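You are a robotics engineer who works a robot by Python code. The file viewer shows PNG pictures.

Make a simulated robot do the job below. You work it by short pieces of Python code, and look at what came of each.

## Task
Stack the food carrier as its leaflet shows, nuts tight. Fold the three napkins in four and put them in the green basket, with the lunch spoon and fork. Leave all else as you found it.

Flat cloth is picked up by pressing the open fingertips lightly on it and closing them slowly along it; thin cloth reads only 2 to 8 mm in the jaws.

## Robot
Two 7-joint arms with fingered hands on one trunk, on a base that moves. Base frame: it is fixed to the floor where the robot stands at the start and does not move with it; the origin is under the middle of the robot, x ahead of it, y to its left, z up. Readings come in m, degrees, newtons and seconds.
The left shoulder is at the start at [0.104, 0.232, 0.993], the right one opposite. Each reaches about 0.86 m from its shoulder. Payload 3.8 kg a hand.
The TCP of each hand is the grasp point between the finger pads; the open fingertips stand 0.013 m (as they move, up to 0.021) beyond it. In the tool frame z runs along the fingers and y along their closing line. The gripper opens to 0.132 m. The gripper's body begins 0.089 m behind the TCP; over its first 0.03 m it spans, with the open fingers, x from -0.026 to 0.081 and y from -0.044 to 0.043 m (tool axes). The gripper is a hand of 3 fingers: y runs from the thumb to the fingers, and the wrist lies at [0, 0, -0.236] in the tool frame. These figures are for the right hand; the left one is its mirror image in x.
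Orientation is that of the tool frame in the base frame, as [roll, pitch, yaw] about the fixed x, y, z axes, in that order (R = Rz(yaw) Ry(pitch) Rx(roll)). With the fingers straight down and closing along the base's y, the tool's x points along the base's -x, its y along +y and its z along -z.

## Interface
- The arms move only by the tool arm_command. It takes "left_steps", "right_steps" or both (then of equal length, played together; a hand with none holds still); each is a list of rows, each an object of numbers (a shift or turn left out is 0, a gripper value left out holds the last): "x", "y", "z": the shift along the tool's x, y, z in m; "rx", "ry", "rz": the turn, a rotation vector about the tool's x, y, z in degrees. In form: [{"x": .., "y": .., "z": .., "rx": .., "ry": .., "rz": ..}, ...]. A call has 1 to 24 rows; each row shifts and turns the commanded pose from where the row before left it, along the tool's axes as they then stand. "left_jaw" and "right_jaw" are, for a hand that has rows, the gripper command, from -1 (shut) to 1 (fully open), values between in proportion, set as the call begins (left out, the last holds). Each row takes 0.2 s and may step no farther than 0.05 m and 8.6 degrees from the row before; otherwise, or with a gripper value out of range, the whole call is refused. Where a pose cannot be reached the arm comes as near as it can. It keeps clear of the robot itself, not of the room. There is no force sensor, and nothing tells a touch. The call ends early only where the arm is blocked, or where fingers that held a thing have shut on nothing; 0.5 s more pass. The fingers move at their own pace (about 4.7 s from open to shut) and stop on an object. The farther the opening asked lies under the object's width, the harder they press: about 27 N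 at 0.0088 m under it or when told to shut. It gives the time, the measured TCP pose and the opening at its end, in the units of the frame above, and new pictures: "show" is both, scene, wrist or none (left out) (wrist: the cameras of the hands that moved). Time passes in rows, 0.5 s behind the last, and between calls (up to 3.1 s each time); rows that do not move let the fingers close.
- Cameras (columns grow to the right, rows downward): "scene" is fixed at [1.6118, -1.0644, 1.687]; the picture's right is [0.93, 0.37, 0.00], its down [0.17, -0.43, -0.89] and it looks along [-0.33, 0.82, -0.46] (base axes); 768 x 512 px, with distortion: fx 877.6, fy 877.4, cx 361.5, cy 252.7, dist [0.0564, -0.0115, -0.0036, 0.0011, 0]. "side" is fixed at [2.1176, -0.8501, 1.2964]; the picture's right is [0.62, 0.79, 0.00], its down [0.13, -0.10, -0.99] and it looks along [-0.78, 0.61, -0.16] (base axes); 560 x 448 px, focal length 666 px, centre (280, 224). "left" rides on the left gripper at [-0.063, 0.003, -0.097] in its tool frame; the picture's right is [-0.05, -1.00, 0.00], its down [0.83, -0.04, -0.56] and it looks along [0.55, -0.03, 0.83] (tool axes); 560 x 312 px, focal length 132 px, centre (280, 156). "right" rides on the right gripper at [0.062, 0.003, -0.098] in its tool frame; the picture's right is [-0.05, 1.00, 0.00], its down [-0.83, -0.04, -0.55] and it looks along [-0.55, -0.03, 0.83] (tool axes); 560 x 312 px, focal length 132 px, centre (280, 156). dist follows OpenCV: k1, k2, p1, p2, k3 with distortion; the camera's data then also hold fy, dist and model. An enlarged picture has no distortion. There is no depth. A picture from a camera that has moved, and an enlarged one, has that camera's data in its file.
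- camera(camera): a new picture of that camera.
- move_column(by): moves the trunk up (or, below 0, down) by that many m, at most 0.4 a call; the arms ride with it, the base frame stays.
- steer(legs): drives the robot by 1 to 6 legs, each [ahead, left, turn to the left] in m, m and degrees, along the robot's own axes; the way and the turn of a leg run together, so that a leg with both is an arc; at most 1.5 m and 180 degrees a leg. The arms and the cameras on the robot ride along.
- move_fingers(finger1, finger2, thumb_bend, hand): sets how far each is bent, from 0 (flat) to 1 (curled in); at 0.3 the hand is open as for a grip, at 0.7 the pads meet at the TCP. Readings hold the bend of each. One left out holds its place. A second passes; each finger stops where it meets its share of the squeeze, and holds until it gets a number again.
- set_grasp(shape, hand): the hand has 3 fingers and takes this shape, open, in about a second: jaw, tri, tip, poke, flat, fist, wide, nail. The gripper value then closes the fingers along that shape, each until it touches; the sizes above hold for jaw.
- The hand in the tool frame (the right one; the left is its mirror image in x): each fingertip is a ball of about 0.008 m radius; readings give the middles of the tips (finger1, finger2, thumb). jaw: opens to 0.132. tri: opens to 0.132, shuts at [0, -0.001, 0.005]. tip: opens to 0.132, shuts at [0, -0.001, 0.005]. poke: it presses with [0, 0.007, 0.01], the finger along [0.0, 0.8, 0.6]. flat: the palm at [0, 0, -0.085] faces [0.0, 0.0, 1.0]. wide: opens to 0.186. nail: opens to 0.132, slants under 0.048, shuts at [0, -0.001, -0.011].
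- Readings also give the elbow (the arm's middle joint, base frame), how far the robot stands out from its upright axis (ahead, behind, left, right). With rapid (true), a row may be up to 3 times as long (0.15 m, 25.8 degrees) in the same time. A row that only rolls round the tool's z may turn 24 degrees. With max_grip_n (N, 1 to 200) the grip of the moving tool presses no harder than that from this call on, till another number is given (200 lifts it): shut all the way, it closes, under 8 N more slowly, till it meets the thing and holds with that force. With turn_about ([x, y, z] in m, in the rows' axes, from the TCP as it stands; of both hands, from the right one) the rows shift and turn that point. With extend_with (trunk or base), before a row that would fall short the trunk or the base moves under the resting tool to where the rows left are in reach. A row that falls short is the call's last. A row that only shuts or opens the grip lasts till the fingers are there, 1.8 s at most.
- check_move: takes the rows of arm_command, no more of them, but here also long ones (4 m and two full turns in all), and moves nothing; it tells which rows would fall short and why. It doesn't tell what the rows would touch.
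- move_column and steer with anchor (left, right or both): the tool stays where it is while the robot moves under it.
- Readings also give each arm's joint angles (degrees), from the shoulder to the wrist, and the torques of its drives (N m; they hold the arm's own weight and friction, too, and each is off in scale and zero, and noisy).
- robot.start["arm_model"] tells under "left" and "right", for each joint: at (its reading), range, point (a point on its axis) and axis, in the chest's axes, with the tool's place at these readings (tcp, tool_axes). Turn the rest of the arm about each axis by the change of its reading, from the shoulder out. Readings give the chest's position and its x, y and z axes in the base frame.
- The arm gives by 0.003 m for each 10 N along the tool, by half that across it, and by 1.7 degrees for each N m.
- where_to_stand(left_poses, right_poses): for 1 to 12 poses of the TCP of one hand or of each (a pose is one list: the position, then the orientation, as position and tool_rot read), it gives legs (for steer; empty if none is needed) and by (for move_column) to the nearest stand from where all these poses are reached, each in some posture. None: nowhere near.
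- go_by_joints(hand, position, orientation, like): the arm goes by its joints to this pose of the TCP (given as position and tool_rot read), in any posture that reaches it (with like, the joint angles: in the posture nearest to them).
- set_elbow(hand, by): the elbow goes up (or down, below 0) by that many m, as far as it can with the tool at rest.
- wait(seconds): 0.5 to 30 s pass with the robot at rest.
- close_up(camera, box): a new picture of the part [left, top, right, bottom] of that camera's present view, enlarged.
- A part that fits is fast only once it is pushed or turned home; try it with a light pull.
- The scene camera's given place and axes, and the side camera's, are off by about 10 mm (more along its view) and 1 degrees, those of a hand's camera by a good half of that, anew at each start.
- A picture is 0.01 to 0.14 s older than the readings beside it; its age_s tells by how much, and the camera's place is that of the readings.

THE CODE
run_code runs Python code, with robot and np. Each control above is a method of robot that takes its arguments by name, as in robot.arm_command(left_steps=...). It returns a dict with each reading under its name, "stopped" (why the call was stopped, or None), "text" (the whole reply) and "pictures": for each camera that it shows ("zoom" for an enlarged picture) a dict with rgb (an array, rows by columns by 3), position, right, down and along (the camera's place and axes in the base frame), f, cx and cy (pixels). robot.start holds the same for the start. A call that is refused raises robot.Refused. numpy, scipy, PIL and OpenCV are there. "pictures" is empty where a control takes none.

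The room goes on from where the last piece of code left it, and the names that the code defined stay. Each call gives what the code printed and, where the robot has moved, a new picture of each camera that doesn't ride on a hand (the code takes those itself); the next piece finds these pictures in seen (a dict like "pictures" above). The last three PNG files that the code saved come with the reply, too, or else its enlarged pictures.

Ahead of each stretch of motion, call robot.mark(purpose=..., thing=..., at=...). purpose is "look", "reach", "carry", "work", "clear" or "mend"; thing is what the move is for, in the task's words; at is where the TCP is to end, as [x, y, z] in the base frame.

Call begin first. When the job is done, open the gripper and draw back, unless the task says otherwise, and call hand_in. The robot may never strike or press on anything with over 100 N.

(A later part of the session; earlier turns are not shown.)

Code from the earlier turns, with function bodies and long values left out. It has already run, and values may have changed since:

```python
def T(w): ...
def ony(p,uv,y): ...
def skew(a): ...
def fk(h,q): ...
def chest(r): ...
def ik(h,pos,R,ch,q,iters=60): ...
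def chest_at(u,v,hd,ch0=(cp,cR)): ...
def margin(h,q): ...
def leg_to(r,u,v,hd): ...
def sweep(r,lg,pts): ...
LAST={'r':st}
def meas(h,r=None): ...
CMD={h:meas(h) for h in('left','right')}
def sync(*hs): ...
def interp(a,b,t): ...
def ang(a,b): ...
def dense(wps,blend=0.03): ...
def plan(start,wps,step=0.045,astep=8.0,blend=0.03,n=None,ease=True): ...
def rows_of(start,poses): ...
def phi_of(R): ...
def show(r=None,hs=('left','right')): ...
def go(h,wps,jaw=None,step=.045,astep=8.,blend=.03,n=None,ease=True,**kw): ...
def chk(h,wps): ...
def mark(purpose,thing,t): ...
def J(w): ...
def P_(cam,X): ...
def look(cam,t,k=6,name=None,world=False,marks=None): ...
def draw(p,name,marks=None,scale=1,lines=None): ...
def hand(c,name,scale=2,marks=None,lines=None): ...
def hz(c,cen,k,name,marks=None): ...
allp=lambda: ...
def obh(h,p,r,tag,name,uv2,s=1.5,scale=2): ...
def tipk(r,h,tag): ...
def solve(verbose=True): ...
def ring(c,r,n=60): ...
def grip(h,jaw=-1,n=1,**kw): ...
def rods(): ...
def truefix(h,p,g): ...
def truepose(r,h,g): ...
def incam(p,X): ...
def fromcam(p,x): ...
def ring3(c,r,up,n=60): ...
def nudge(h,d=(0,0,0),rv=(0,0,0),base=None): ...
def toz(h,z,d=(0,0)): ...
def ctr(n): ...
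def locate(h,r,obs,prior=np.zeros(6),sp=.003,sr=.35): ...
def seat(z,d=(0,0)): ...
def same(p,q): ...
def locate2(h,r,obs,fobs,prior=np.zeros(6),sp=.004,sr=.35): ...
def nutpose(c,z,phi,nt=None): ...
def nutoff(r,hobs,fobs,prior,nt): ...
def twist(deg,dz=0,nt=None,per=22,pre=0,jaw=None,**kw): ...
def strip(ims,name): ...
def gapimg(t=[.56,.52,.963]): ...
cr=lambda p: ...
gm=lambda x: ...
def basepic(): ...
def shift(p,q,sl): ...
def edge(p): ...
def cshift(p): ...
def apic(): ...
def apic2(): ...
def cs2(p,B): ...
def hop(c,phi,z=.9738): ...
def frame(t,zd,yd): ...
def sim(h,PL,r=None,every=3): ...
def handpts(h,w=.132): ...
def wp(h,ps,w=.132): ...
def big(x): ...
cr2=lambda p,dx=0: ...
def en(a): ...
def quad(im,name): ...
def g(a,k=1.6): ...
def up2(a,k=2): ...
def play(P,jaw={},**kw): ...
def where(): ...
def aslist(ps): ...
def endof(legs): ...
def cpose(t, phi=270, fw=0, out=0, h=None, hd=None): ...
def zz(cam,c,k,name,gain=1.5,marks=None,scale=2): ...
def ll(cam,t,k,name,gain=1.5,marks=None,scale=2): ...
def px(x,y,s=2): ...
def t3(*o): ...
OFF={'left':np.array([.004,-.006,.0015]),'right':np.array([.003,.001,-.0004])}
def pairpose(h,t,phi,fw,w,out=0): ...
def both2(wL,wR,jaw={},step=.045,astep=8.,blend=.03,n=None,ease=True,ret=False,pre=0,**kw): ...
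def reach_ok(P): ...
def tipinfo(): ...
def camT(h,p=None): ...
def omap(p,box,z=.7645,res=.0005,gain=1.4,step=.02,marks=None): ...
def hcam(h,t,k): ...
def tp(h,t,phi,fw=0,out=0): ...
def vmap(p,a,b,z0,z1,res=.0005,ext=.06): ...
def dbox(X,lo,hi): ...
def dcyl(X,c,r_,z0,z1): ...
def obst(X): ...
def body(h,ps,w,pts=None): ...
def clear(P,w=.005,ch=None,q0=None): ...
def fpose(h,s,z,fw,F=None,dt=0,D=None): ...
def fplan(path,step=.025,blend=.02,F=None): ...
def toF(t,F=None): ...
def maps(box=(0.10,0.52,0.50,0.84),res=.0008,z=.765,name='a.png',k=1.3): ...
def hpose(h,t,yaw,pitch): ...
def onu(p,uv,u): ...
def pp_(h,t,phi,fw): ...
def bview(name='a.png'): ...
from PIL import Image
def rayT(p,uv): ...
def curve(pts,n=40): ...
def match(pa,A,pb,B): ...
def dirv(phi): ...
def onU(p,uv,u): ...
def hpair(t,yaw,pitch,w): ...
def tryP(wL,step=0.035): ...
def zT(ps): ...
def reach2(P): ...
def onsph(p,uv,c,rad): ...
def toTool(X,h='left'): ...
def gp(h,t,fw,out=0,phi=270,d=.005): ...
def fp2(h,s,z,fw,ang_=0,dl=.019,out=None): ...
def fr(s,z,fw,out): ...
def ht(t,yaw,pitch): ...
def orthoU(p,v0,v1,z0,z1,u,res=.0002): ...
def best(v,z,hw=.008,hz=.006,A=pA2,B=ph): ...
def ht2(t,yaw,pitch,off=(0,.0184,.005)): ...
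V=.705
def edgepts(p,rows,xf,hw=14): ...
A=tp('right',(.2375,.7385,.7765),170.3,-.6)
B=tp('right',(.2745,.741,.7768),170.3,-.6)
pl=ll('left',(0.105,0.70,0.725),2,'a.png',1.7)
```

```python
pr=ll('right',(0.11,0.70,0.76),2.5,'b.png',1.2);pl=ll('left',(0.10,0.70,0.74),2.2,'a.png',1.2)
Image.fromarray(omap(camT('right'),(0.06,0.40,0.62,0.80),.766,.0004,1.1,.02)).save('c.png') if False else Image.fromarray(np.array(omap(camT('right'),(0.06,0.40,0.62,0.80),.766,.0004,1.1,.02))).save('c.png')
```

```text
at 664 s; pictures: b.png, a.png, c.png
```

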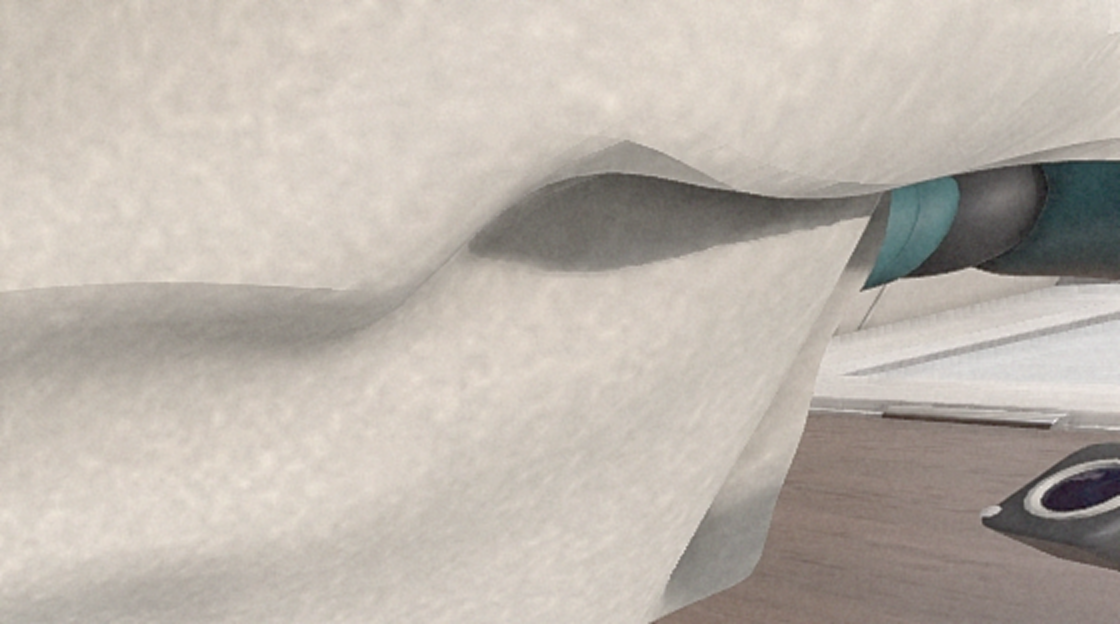

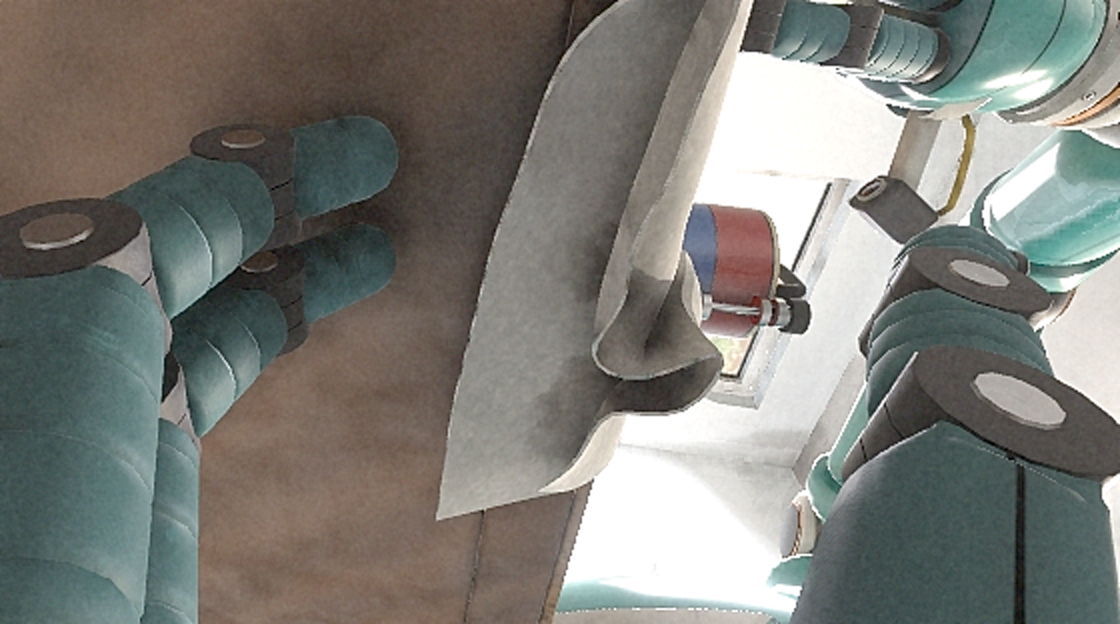

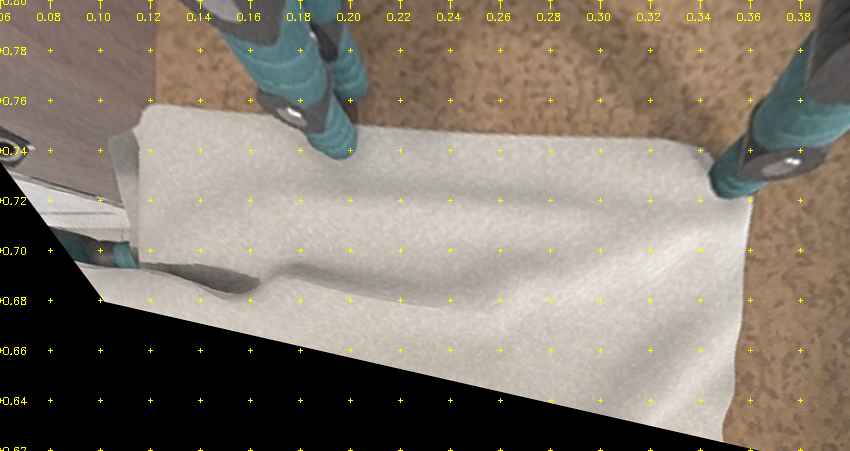

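```python
match(pl,[(700,10),(670,80),(645,145),(625,200),(605,280)],pr,[(650,622),(753,575),(780,490),(810,410),(835,335),(860,290),(890,192)])
for nm,pts in[('low',[(437,519),(455,400),(470,330),(500,200),(545,85)]),('top',[(540,491),(592,355),(605,280),(625,200),(670,80)])]:
  for uv in pts:
    o,d=rayT(pl,px(*uv));print(nm,uv,[ ((o+d*(u-o[0])/d[0]).round(3).tolist(),round(float(np.hypot(u-.1205,(o+d*(u-o[0])/d[0])[2]-.765)),3)) for u in (.085,.095,.105)])
```

```text
(700, 10) [([0.0628, 0.7582, 0.7414], 0.0003, [754, 570])]
(670, 80) [([0.0632, 0.7518, 0.7404], 0.0001, [765, 536])]
(645, 145) [([0.0644, 0.7448, 0.7399], 0.0001, [776, 500])]
(625, 200) [([0.0654, 0.7381, 0.7395], 0.0001, [789, 464])]
(605, 280) [([0.0694, 0.7253, 0.7403], 0.0001, [815, 393])]
low (437, 519) [([0.085, 0.652, 0.721], 0.057), ([0.095, 0.639, 0.72], 0.052), ([0.105, 0.626, 0.719], 0.048)]
low (455, 400) [([0.085, 0.687, 0.722], 0.056), ([0.095, 0.678, 0.721], 0.051), ([0.105, 0.669, 0.721], 0.047)]
low (470, 330) [([0.085, 0.703, 0.723], 0.055), ([0.095, 0.696, 0.723], 0.049), ([0.105, 0.689, 0.723], 0.045)]
low (500, 200) [([0.085, 0.728, 0.725], 0.053), ([0.095, 0.724, 0.725], 0.047), ([0.105, 0.72, 0.725], 0.043)]
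low (545, 85) [([0.085, 0.746, 0.73], 0.05), ([0.095, 0.744, 0.73], 0.043), ([0.105, 0.742, 0.73], 0.038)]
top (540, 491) [([0.085, 0.666, 0.741], 0.043), ([0.095, 0.655, 0.743], 0.034), ([0.105, 0.643, 0.745], 0.026)]
top (592, 355) [([0.085, 0.702, 0.745], 0.041), ([0.095, 0.694, 0.747], 0.031), ([0.105, 0.687, 0.749], 0.022)]
top (605, 280) [([0.085, 0.717, 0.744], 0.041), ([0.095, 0.711, 0.746], 0.032), ([0.105, 0.706, 0.748], 0.023)]
top (625, 200) [([0.085, 0.731, 0.744], 0.041), ([0.095, 0.727, 0.746], 0.032), ([0.105, 0.723, 0.748], 0.023)]
top (670, 80) [([0.085, 0.748, 0.746], 0.04), ([0.095, 0.746, 0.748], 0.031), ([0.105, 0.745, 0.751], 0.021)]
at 664 s; pictures: none, as the robot has not moved
```

```python
mark('reach','white napkin',(.105,V,.755))
W2=[ht2((.1098,V,.718),4,5),ht2((.1085,V,.74),4,2)]
P2=plan(CMD['left'],W2,step=.009,blend=.003);print(len(P2))
if reach_ok({'left':P2}): r=play({'left':P2});tipinfo()
pl=ll('left',(0.10,0.705,0.75),2.2,'a.png',1.4);pr=ll('right',(0.11,0.70,0.76),2.5,'b.png',1.2)
```

```text
6
t 665.9 stopped None
  left T [0.0996 0.7111 0.7566] phi 189.4 z [ 0.997  0.073 -0.038] w 0.0996 err [-0.0005  0.0004 -0.0005] 0.3 q [  55.   33.  -32.   38.  -38.   81. -114.] elb [-0.136  0.431  0.908]
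left [[0.107, 0.7162, 0.7395], [0.1091, 0.6931, 0.7397], [0.0994, 0.7054, 0.8544]] [14.37, 5.86, 4.0, 3.3, 0.93, 0.57, 0.12] [0.64, 0.64, 0.27]
right [[0.1983, 0.742, 0.773], [0.2034, 0.7654, 0.7728], [0.3493, 0.7278, 0.7733]] [21.34, 4.92, 4.89, -2.32, 0.04, -0.04, -0.12] [0.3, 0.3, 0.3]
at 666 s; pictures: scene, side, a.png, b.png
```

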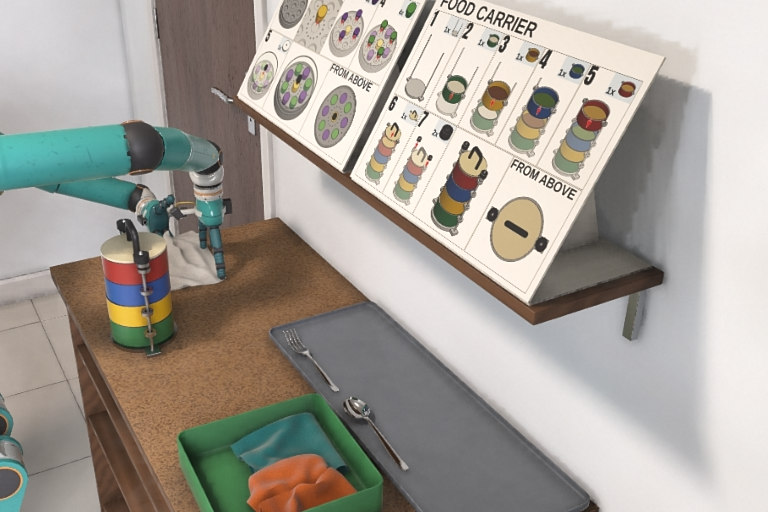

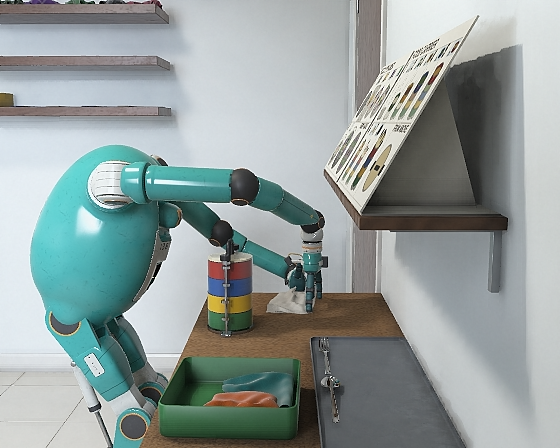

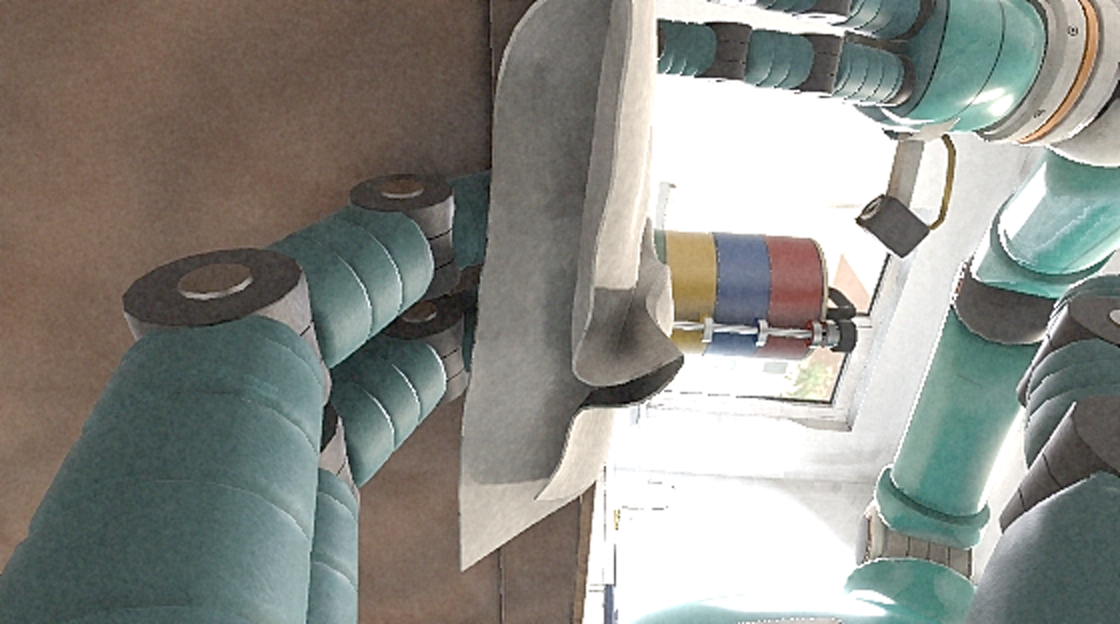

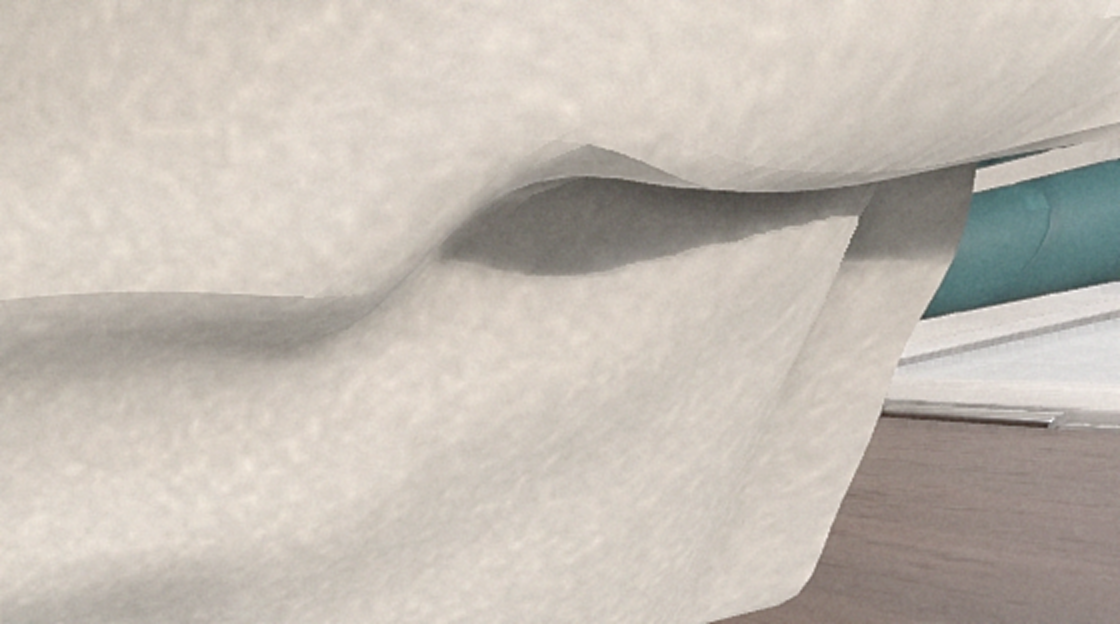

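```python
r=robot.move_fingers(finger1=.69,finger2=.69,thumb_bend=.67,hand='left');LAST['r']=r
B=hpose('left',(.1025,V,.766),4,4)
P=plan(CMD['left'],[B],step=.003);P+= [B]*(8-len(P))
r=play({'left':P});tipinfo();print(r['left_fingertips'])
pl=ll('left',(0.10,0.705,0.76),2.5,'a.png',1.4);pr=ll('right',(0.11,0.70,0.76),2.5,'b.png',1.2)
```

```text
t 669.6 stopped None
  left T [0.0975 0.7108 0.7649] phi 187.0 z [ 0.995  0.071 -0.07 ] w 0.0116 err [-0.001  -0.0002  0.0004] 0.2 q [  54.   36.  -32.   44.  -39.   78. -111.] elb [-0.15   0.424  0.91 ]
left [[0.1043, 0.7169, 0.7558], [0.1068, 0.6932, 0.7565], [0.1061, 0.7051, 0.7798]] [14.59, 6.01, 4.41, 3.0, 0.97, 0.53, 0.05] [0.69, 0.69, 0.67]
right [[0.198, 0.742, 0.7737], [0.203, 0.7654, 0.7735], [0.3475, 0.7276, 0.7728]] [21.47, 4.25, 4.15, -2.65, 0.05, -0.12, -0.02] [0.3, 0.3, 0.26]
[[-0.012, 0.0103, 0.0044], [0.0119, 0.0096, 0.0052], [0.0, -0.0137, 0.0037]]
at 670 s; pictures: scene, side, a.png, b.png
```

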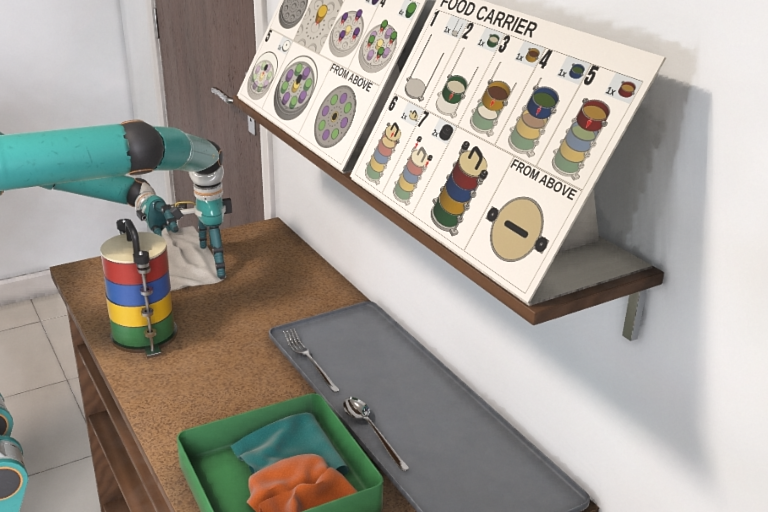

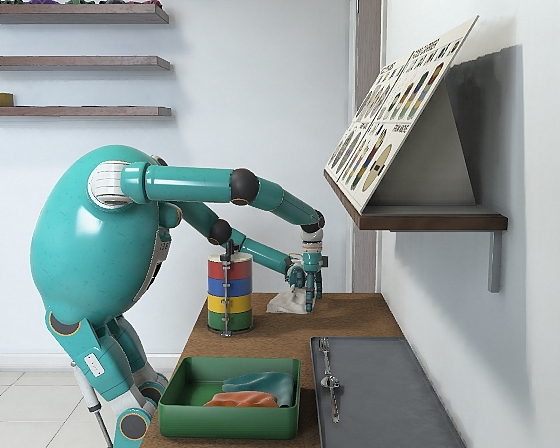

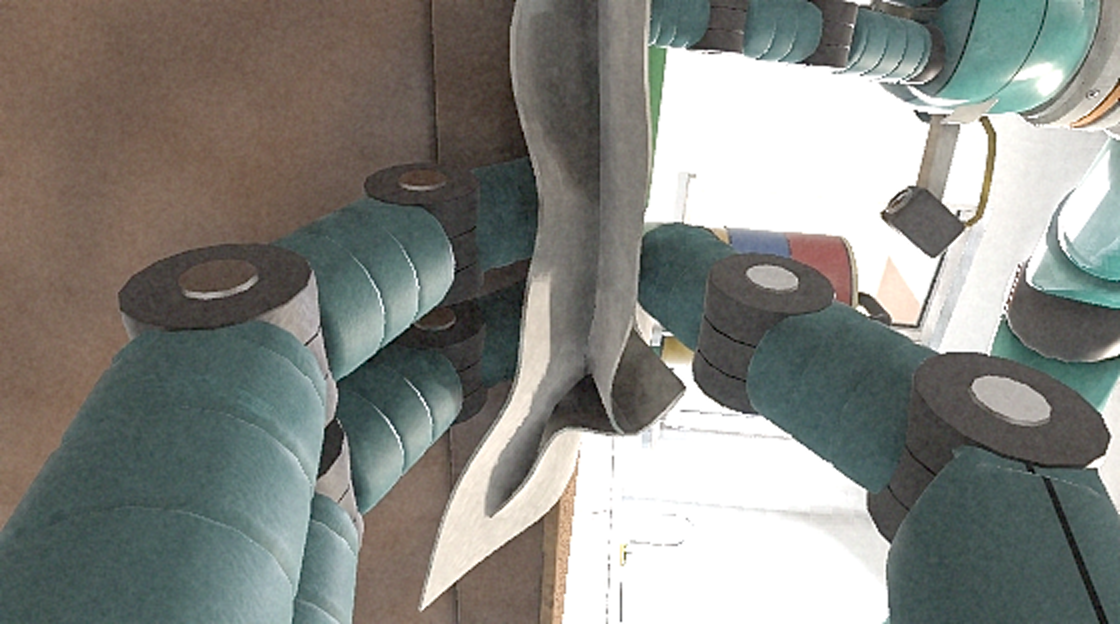

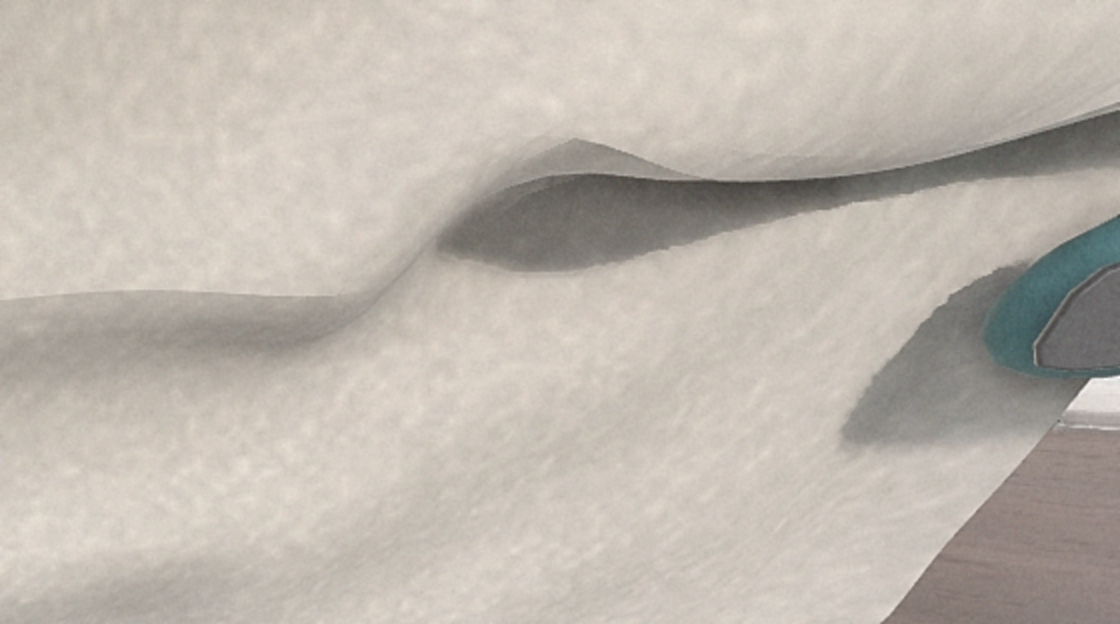

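```python
B=hpose('left',(.105,V,.767),4,4)
wR=[tp('right',(.2745,.741,.80),170.3,0),tp('right',(.30,.72,.87),180,2)]
PR=plan(CMD['right'],wR,step=.03,blend=.01,n=5)
r=play({'left':[B]*5,'right':PR},{'left':-1});tipinfo();print(r['left_width'],r['left_shape'])
pl=ll('left',(0.10,0.705,0.76),2.5,'a.png',1.4);pr=hand('right','b.png')
```

```text
t 671.0 stopped None
  left T [0.1004 0.7111 0.7652] phi 187.0 z [ 0.995  0.071 -0.068] w 0.0 err [-0.0006  0.0001 -0.0003] 0.2 q [  54.   36.  -32.   45.  -39.   77. -111.] elb [-0.15   0.424  0.909]
  right T [0.2963 0.7185 0.8711] phi 179.9 z [ 0.033 -0.002 -0.999] w 0.1307 err [-0.0007 -0.0005  0.0007] 0.2 q [ 118.   40. -102.   78.  108.  -71.  -33.] elb [0.509 0.542 1.201]
left [[0.109, 0.7175, 0.7637], [0.1109, 0.6941, 0.7633], [0.1096, 0.7056, 0.7733]] [14.32, 7.0, 4.45, 3.3, 0.88, 0.47, 0.09] [0.72, 0.71, 0.7]
right [[0.2248, 0.708, 0.8631], [0.2259, 0.7319, 0.8629], [0.3739, 0.7194, 0.8692]] [21.37, 4.51, 6.3, -2.88, 0.01, -0.04, -0.09] [0.3, 0.3, 0.3]
0.0 jaw
at 671 s; pictures: scene, side, a.png, b.png
```

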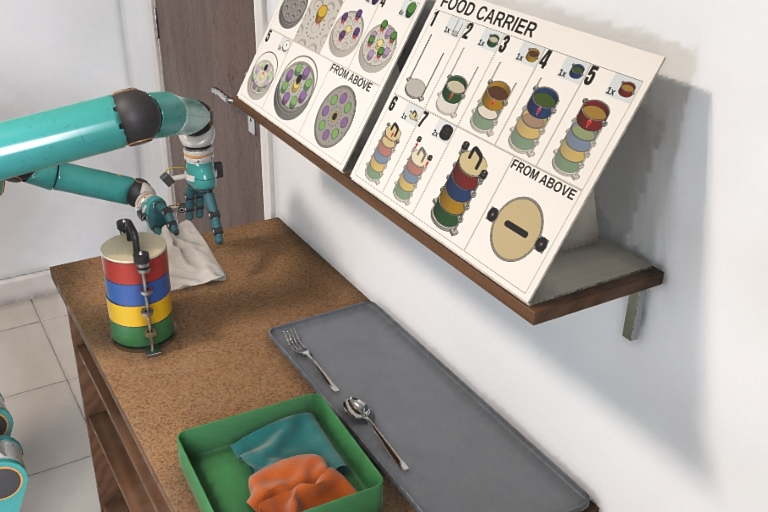

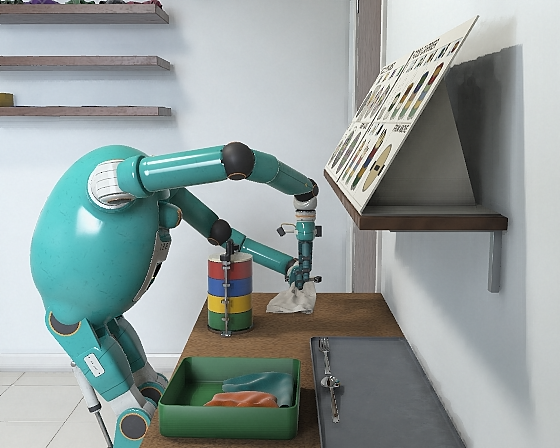

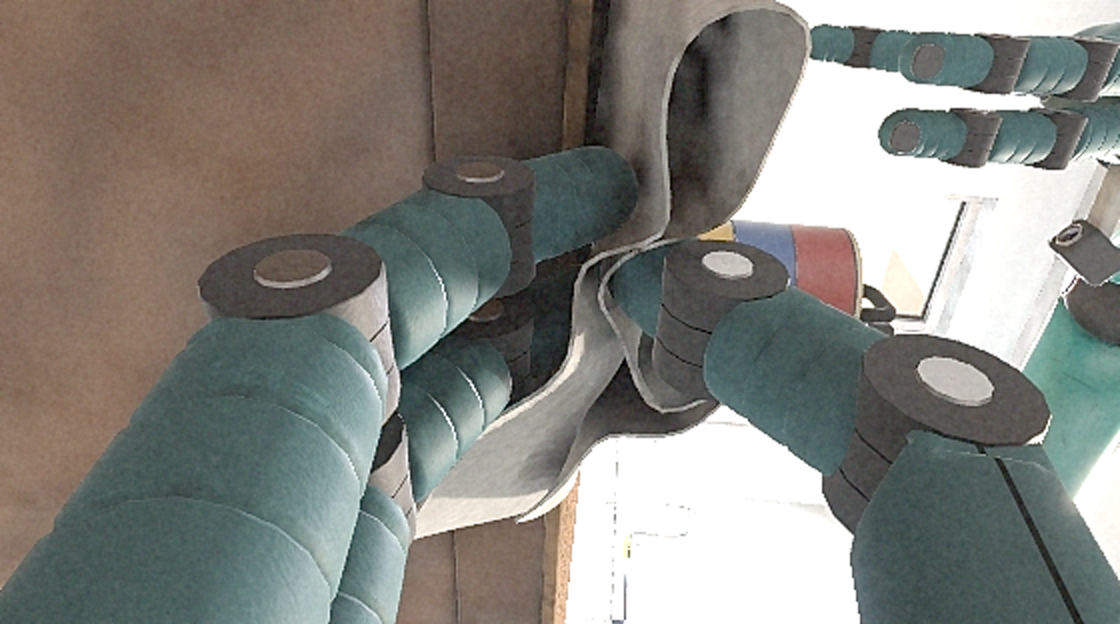

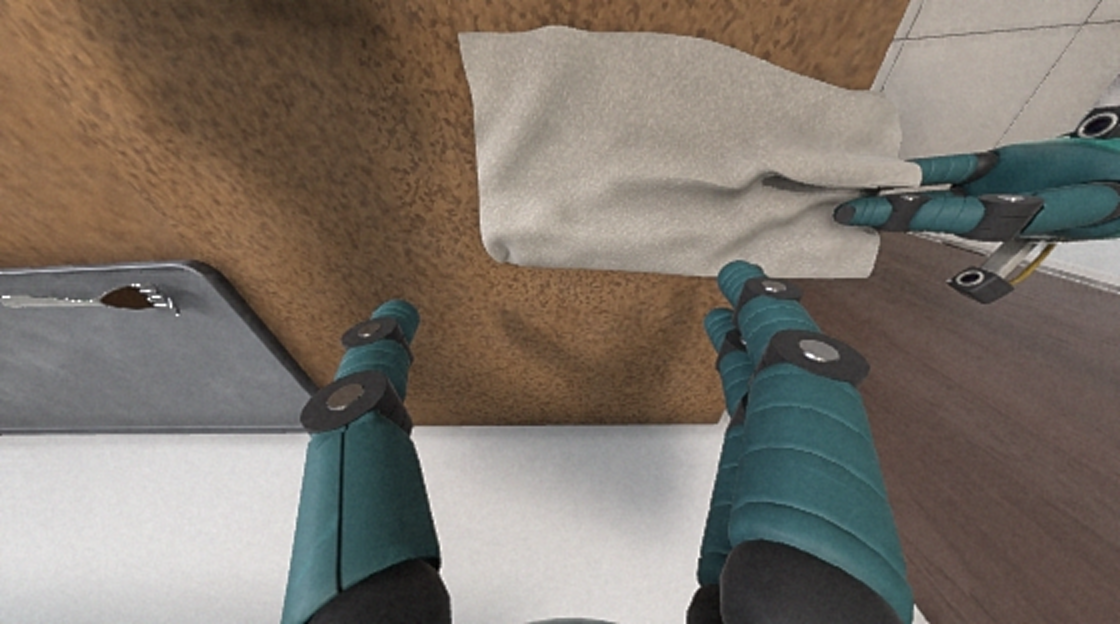

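```python
show()
import inspect
```

```text
t 671.0 stopped None
  left T [0.1004 0.7111 0.7652] phi 187.0 z [ 0.995  0.071 -0.068] w 0.0 err [-0.0006  0.0001 -0.0003] 0.2 q [  54.   36.  -32.   45.  -39.   77. -111.] elb [-0.15   0.424  0.909]
  right T [0.2963 0.7185 0.8711] phi 179.9 z [ 0.033 -0.002 -0.999] w 0.1307 err [-0.0007 -0.0005  0.0007] 0.2 q [ 118.   40. -102.   78.  108.  -71.  -33.] elb [0.509 0.542 1.201]
at 671 s; pictures: none, as the robot has not moved
```

```python
v=.70
wL=[hpose('left',(.112,.703,.80),13,25),hpose('left',(.135,.697,.865),25,40.5),tp('left',(.185,.674,.96),242,27),tp('left',(.228,.668,1.05),263,14),tp('left',(.245,.665,1.10),270,10)]
wR=[tp('right',(.32,.69,.95),195,4),tp('right',(.38,.635,1.06),230,8),tp('right',(.50,.575,1.10),262,10)]
P=both2(wL,wR,ret=True,step=.032,astep=7)
print(len(P['left']),reach2(P));clear(P,{'left':.005,'right':.13})
for a,b in zip(P['left'],P['right']): print((T(a[0])+OFF['left']).round(3),(T(b[0])+OFF['right']).round(3))
M=maps((0.04,0.52,0.44,0.84))
```

```text
19 True
left {} ik 0.0001 q [50, 36, -70, 53, -112, 30, -107] [124, 69, -33, 118, -40, 102, 74]
right {'carrier': (0.059, 15, 0), 'shelf': (0.058, 0, 25)} ik 0.0001 q [119, 41, -102, 79, 108, -93, -116] [137, 93, -88, 120, 112, -72, -34]
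hands 0.129
[0.106 0.705 0.772] [0.302 0.716 0.88 ]
[0.108 0.704 0.782] [0.307 0.709 0.9  ]
[0.111 0.703 0.792] [0.312 0.701 0.92 ]
[0.115 0.702 0.806] [0.318 0.694 0.939]
[0.121 0.701 0.825] [0.325 0.686 0.958]
[0.129 0.699 0.847] [0.333 0.678 0.974]
[0.137 0.696 0.866] [0.341 0.671 0.989]
[0.145 0.693 0.883] [0.349 0.663 1.004]
[0.152 0.689 0.898] [0.357 0.656 1.019]
[0.16  0.685 0.913] [0.366 0.648 1.034]
[0.168 0.682 0.928] [0.375 0.641 1.048]
[0.176 0.678 0.943] [0.387 0.633 1.059]
[0.185 0.675 0.96 ] [0.402 0.624 1.067]
[0.195 0.673 0.98 ] [0.42  0.615 1.073]
[0.206 0.671 1.005] [0.438 0.606 1.079]
[0.218 0.669 1.029] [0.455 0.597 1.085]
[0.23  0.668 1.057] [0.473 0.588 1.091]
[0.24  0.666 1.086] [0.491 0.579 1.097]
[0.245 0.665 1.1  ] [0.5   0.575 1.1  ]
at 671 s; pictures: scene, side, a.png
```

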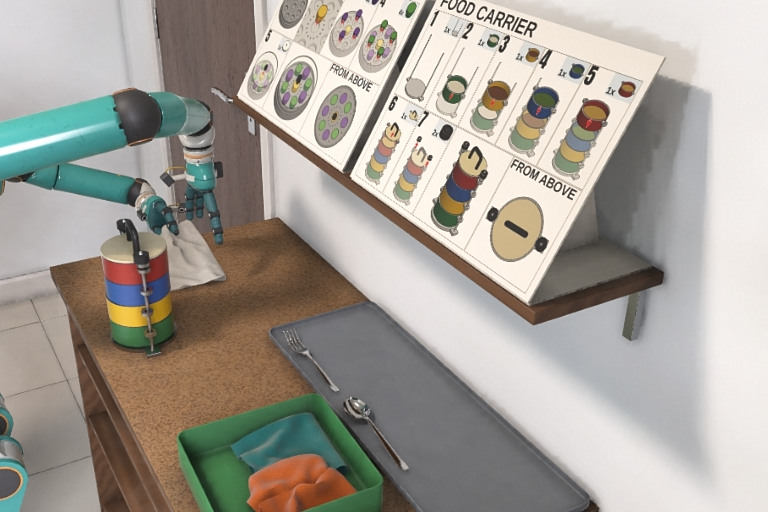

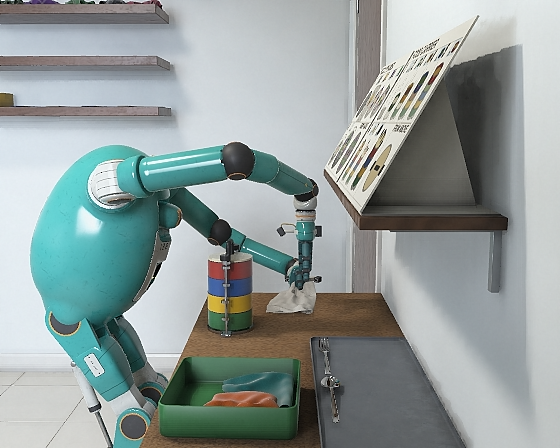

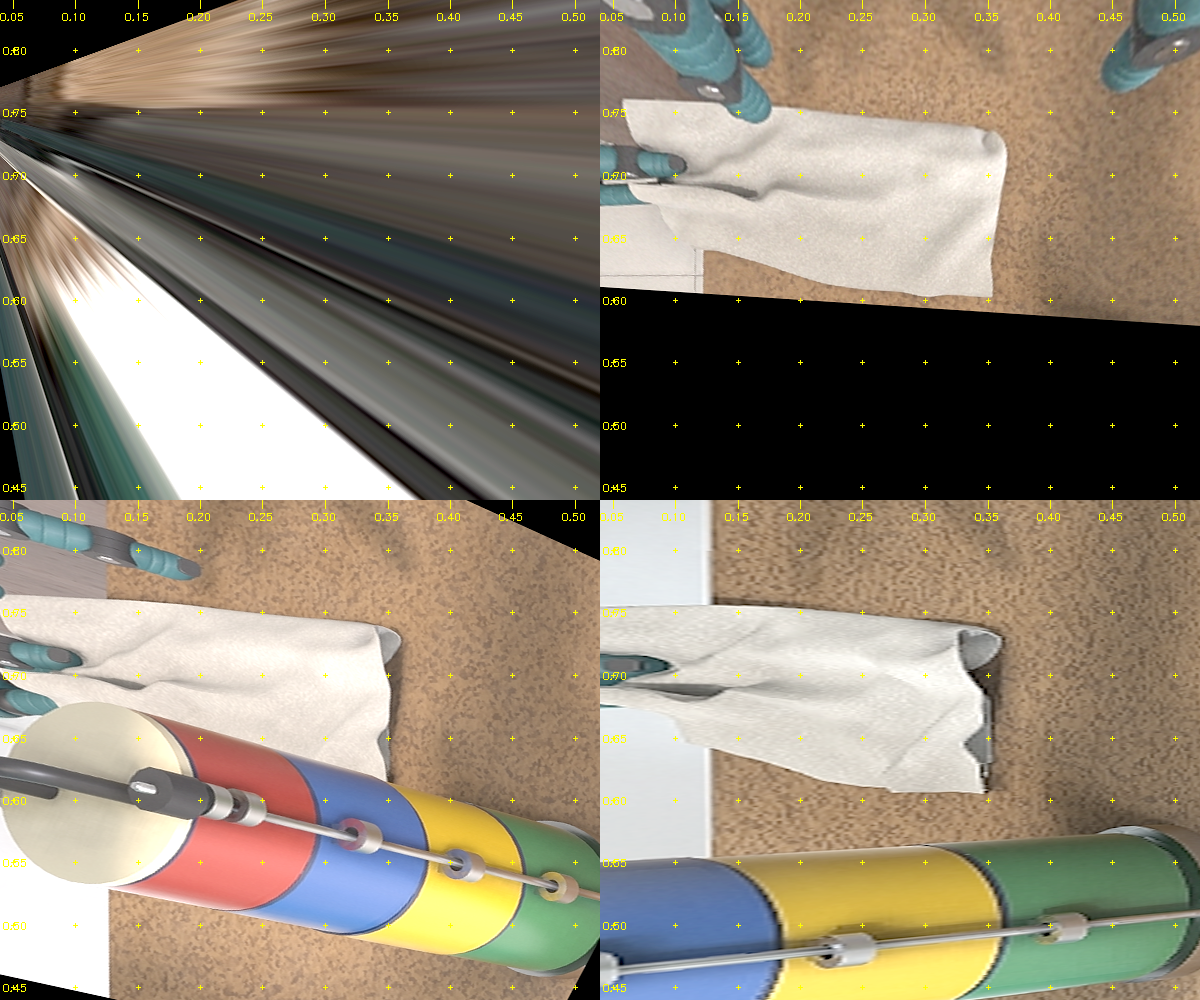

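```python
mark('carry','white napkin',(.245,.665,1.10))
r=play(P)
tipinfo()
a=ll('scene',(.245,.665,.95),2.2,'a.png');b=ll('side',(.245,.665,.95),2.5,'b.png');c=hand('right','c.png')
```

```text
t 675.3 stopped None
  left T [0.2414 0.6718 1.099 ] phi 270.1 z [-0.002  0.172 -0.985] w 0.0 err [0.0004 0.0008 0.0005] 0.2 q [125.  36. -67.  80. -83. 101.  74.] elb [-0.03   0.533  1.253]
  right T [0.4969 0.5734 1.1012] phi 262.0 z [ 0.024  0.17  -0.985] w 0.1307 err [-0.0001 -0.0006  0.0008] 0.1 q [ 136.   93.  -87.  120.  112.  -93. -116.] elb [0.722 0.351 1.28 ]
left [[0.2336, 0.6647, 1.0946], [0.2568, 0.6639, 1.0942], [0.2453, 0.672, 1.0977]] [17.16, 4.78, 6.56, -1.26, 0.01, 0.04, 0.09] [0.72, 0.72, 0.7]
right [[0.5013, 0.5008, 1.0829], [0.4778, 0.5051, 1.0829], [0.5103, 0.6478, 1.1097]] [10.85, -1.49, 5.42, -4.29, -0.14, 0.15, -0.03] [0.3, 0.3, 0.3]
at 676 s; pictures: scene, side, a.png, b.png, c.png
```

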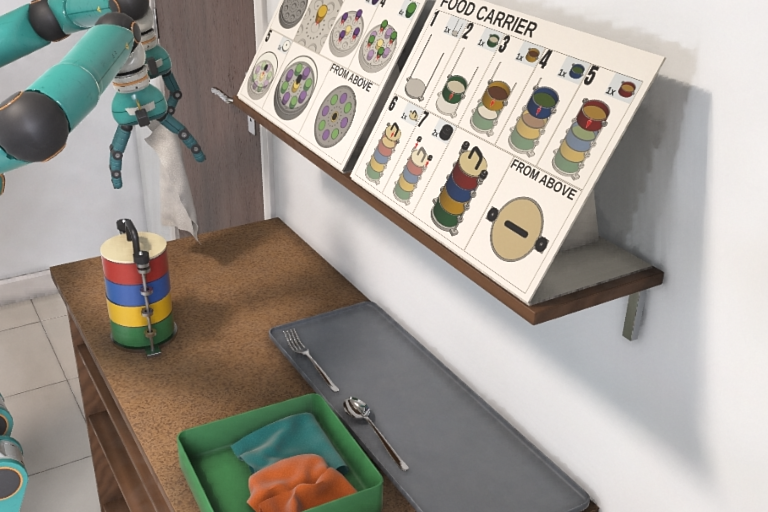

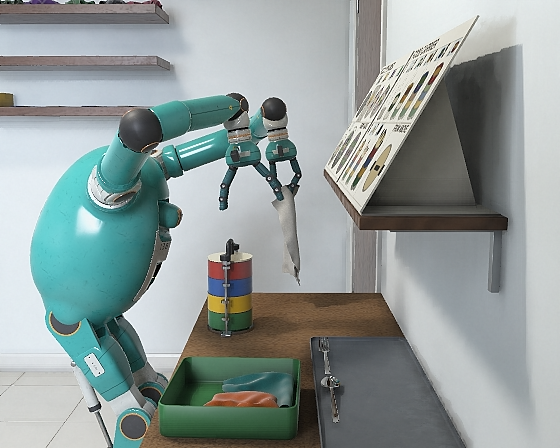

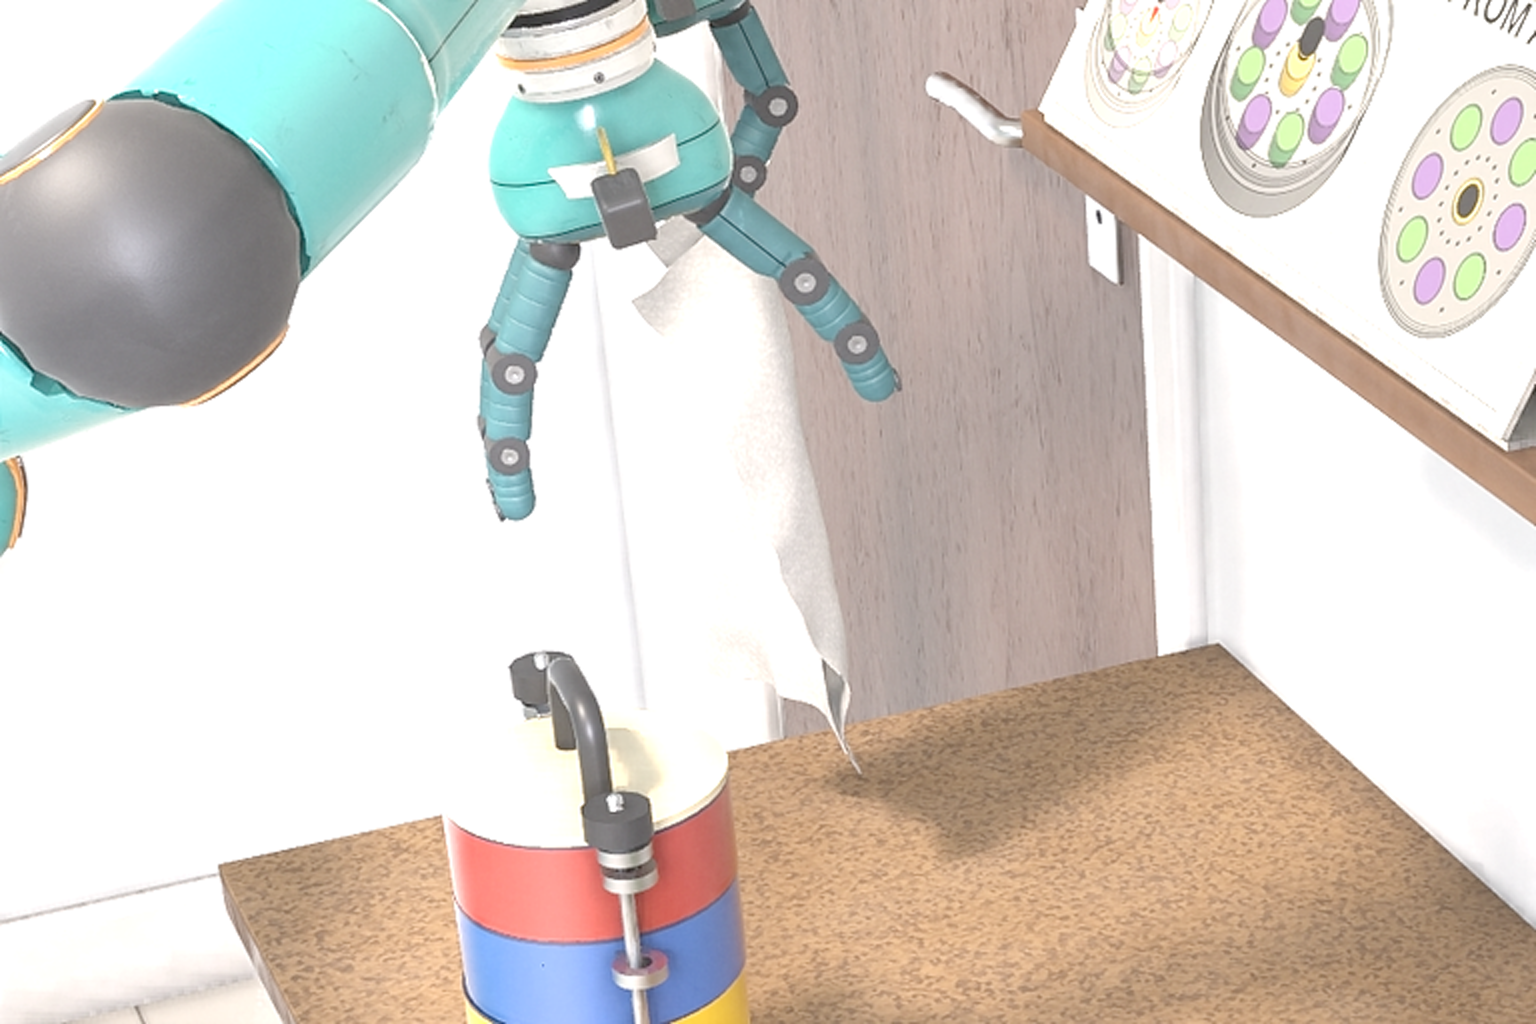

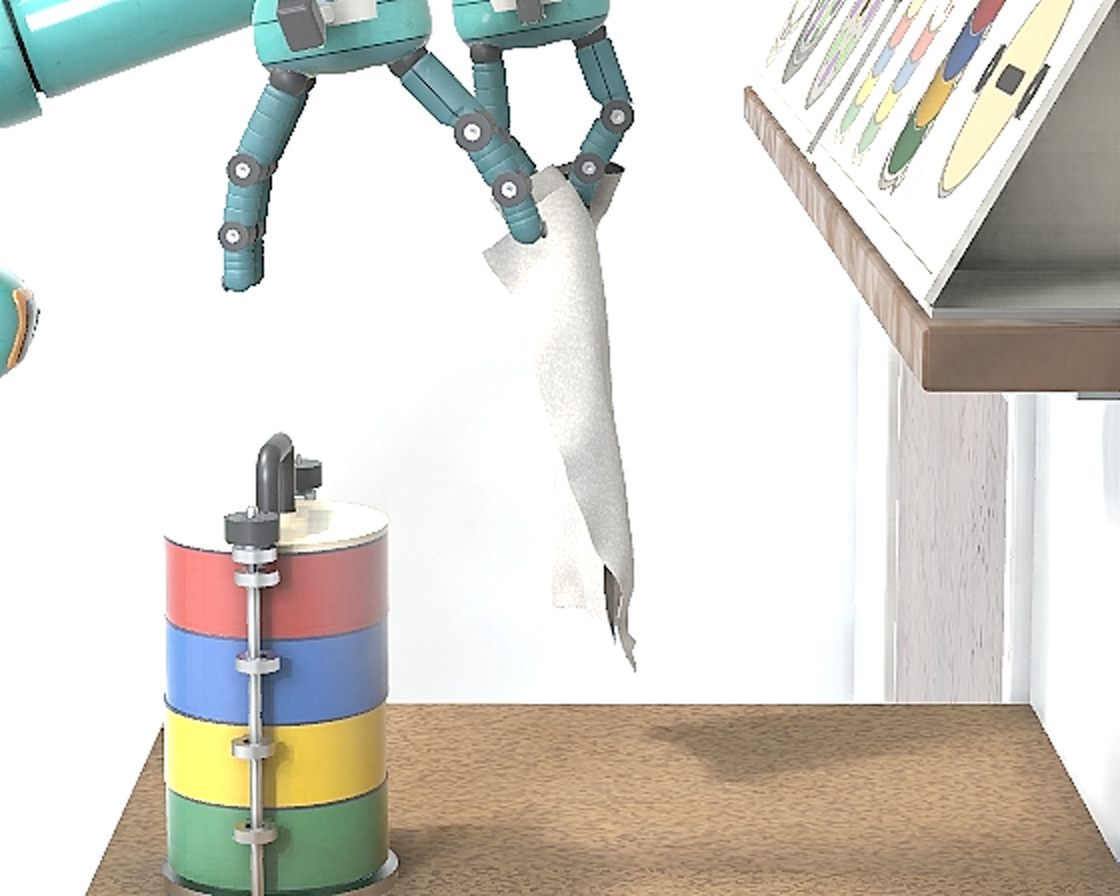

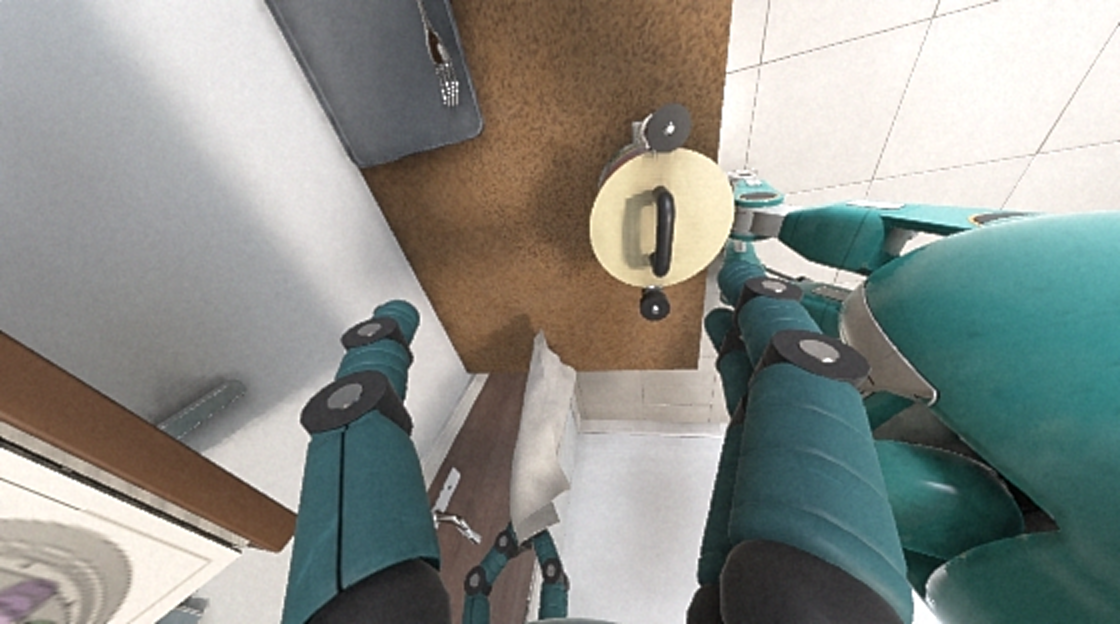

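```python
a=ll('scene',(.245,.68,.93),4,'a.png',gain=1.0);b=ll('side',(.245,.68,.96),3.8,'b.png',gain=1.0);c=hand('left','c.png')
```

```text
at 678 s; pictures: a.png, b.png, c.png
```

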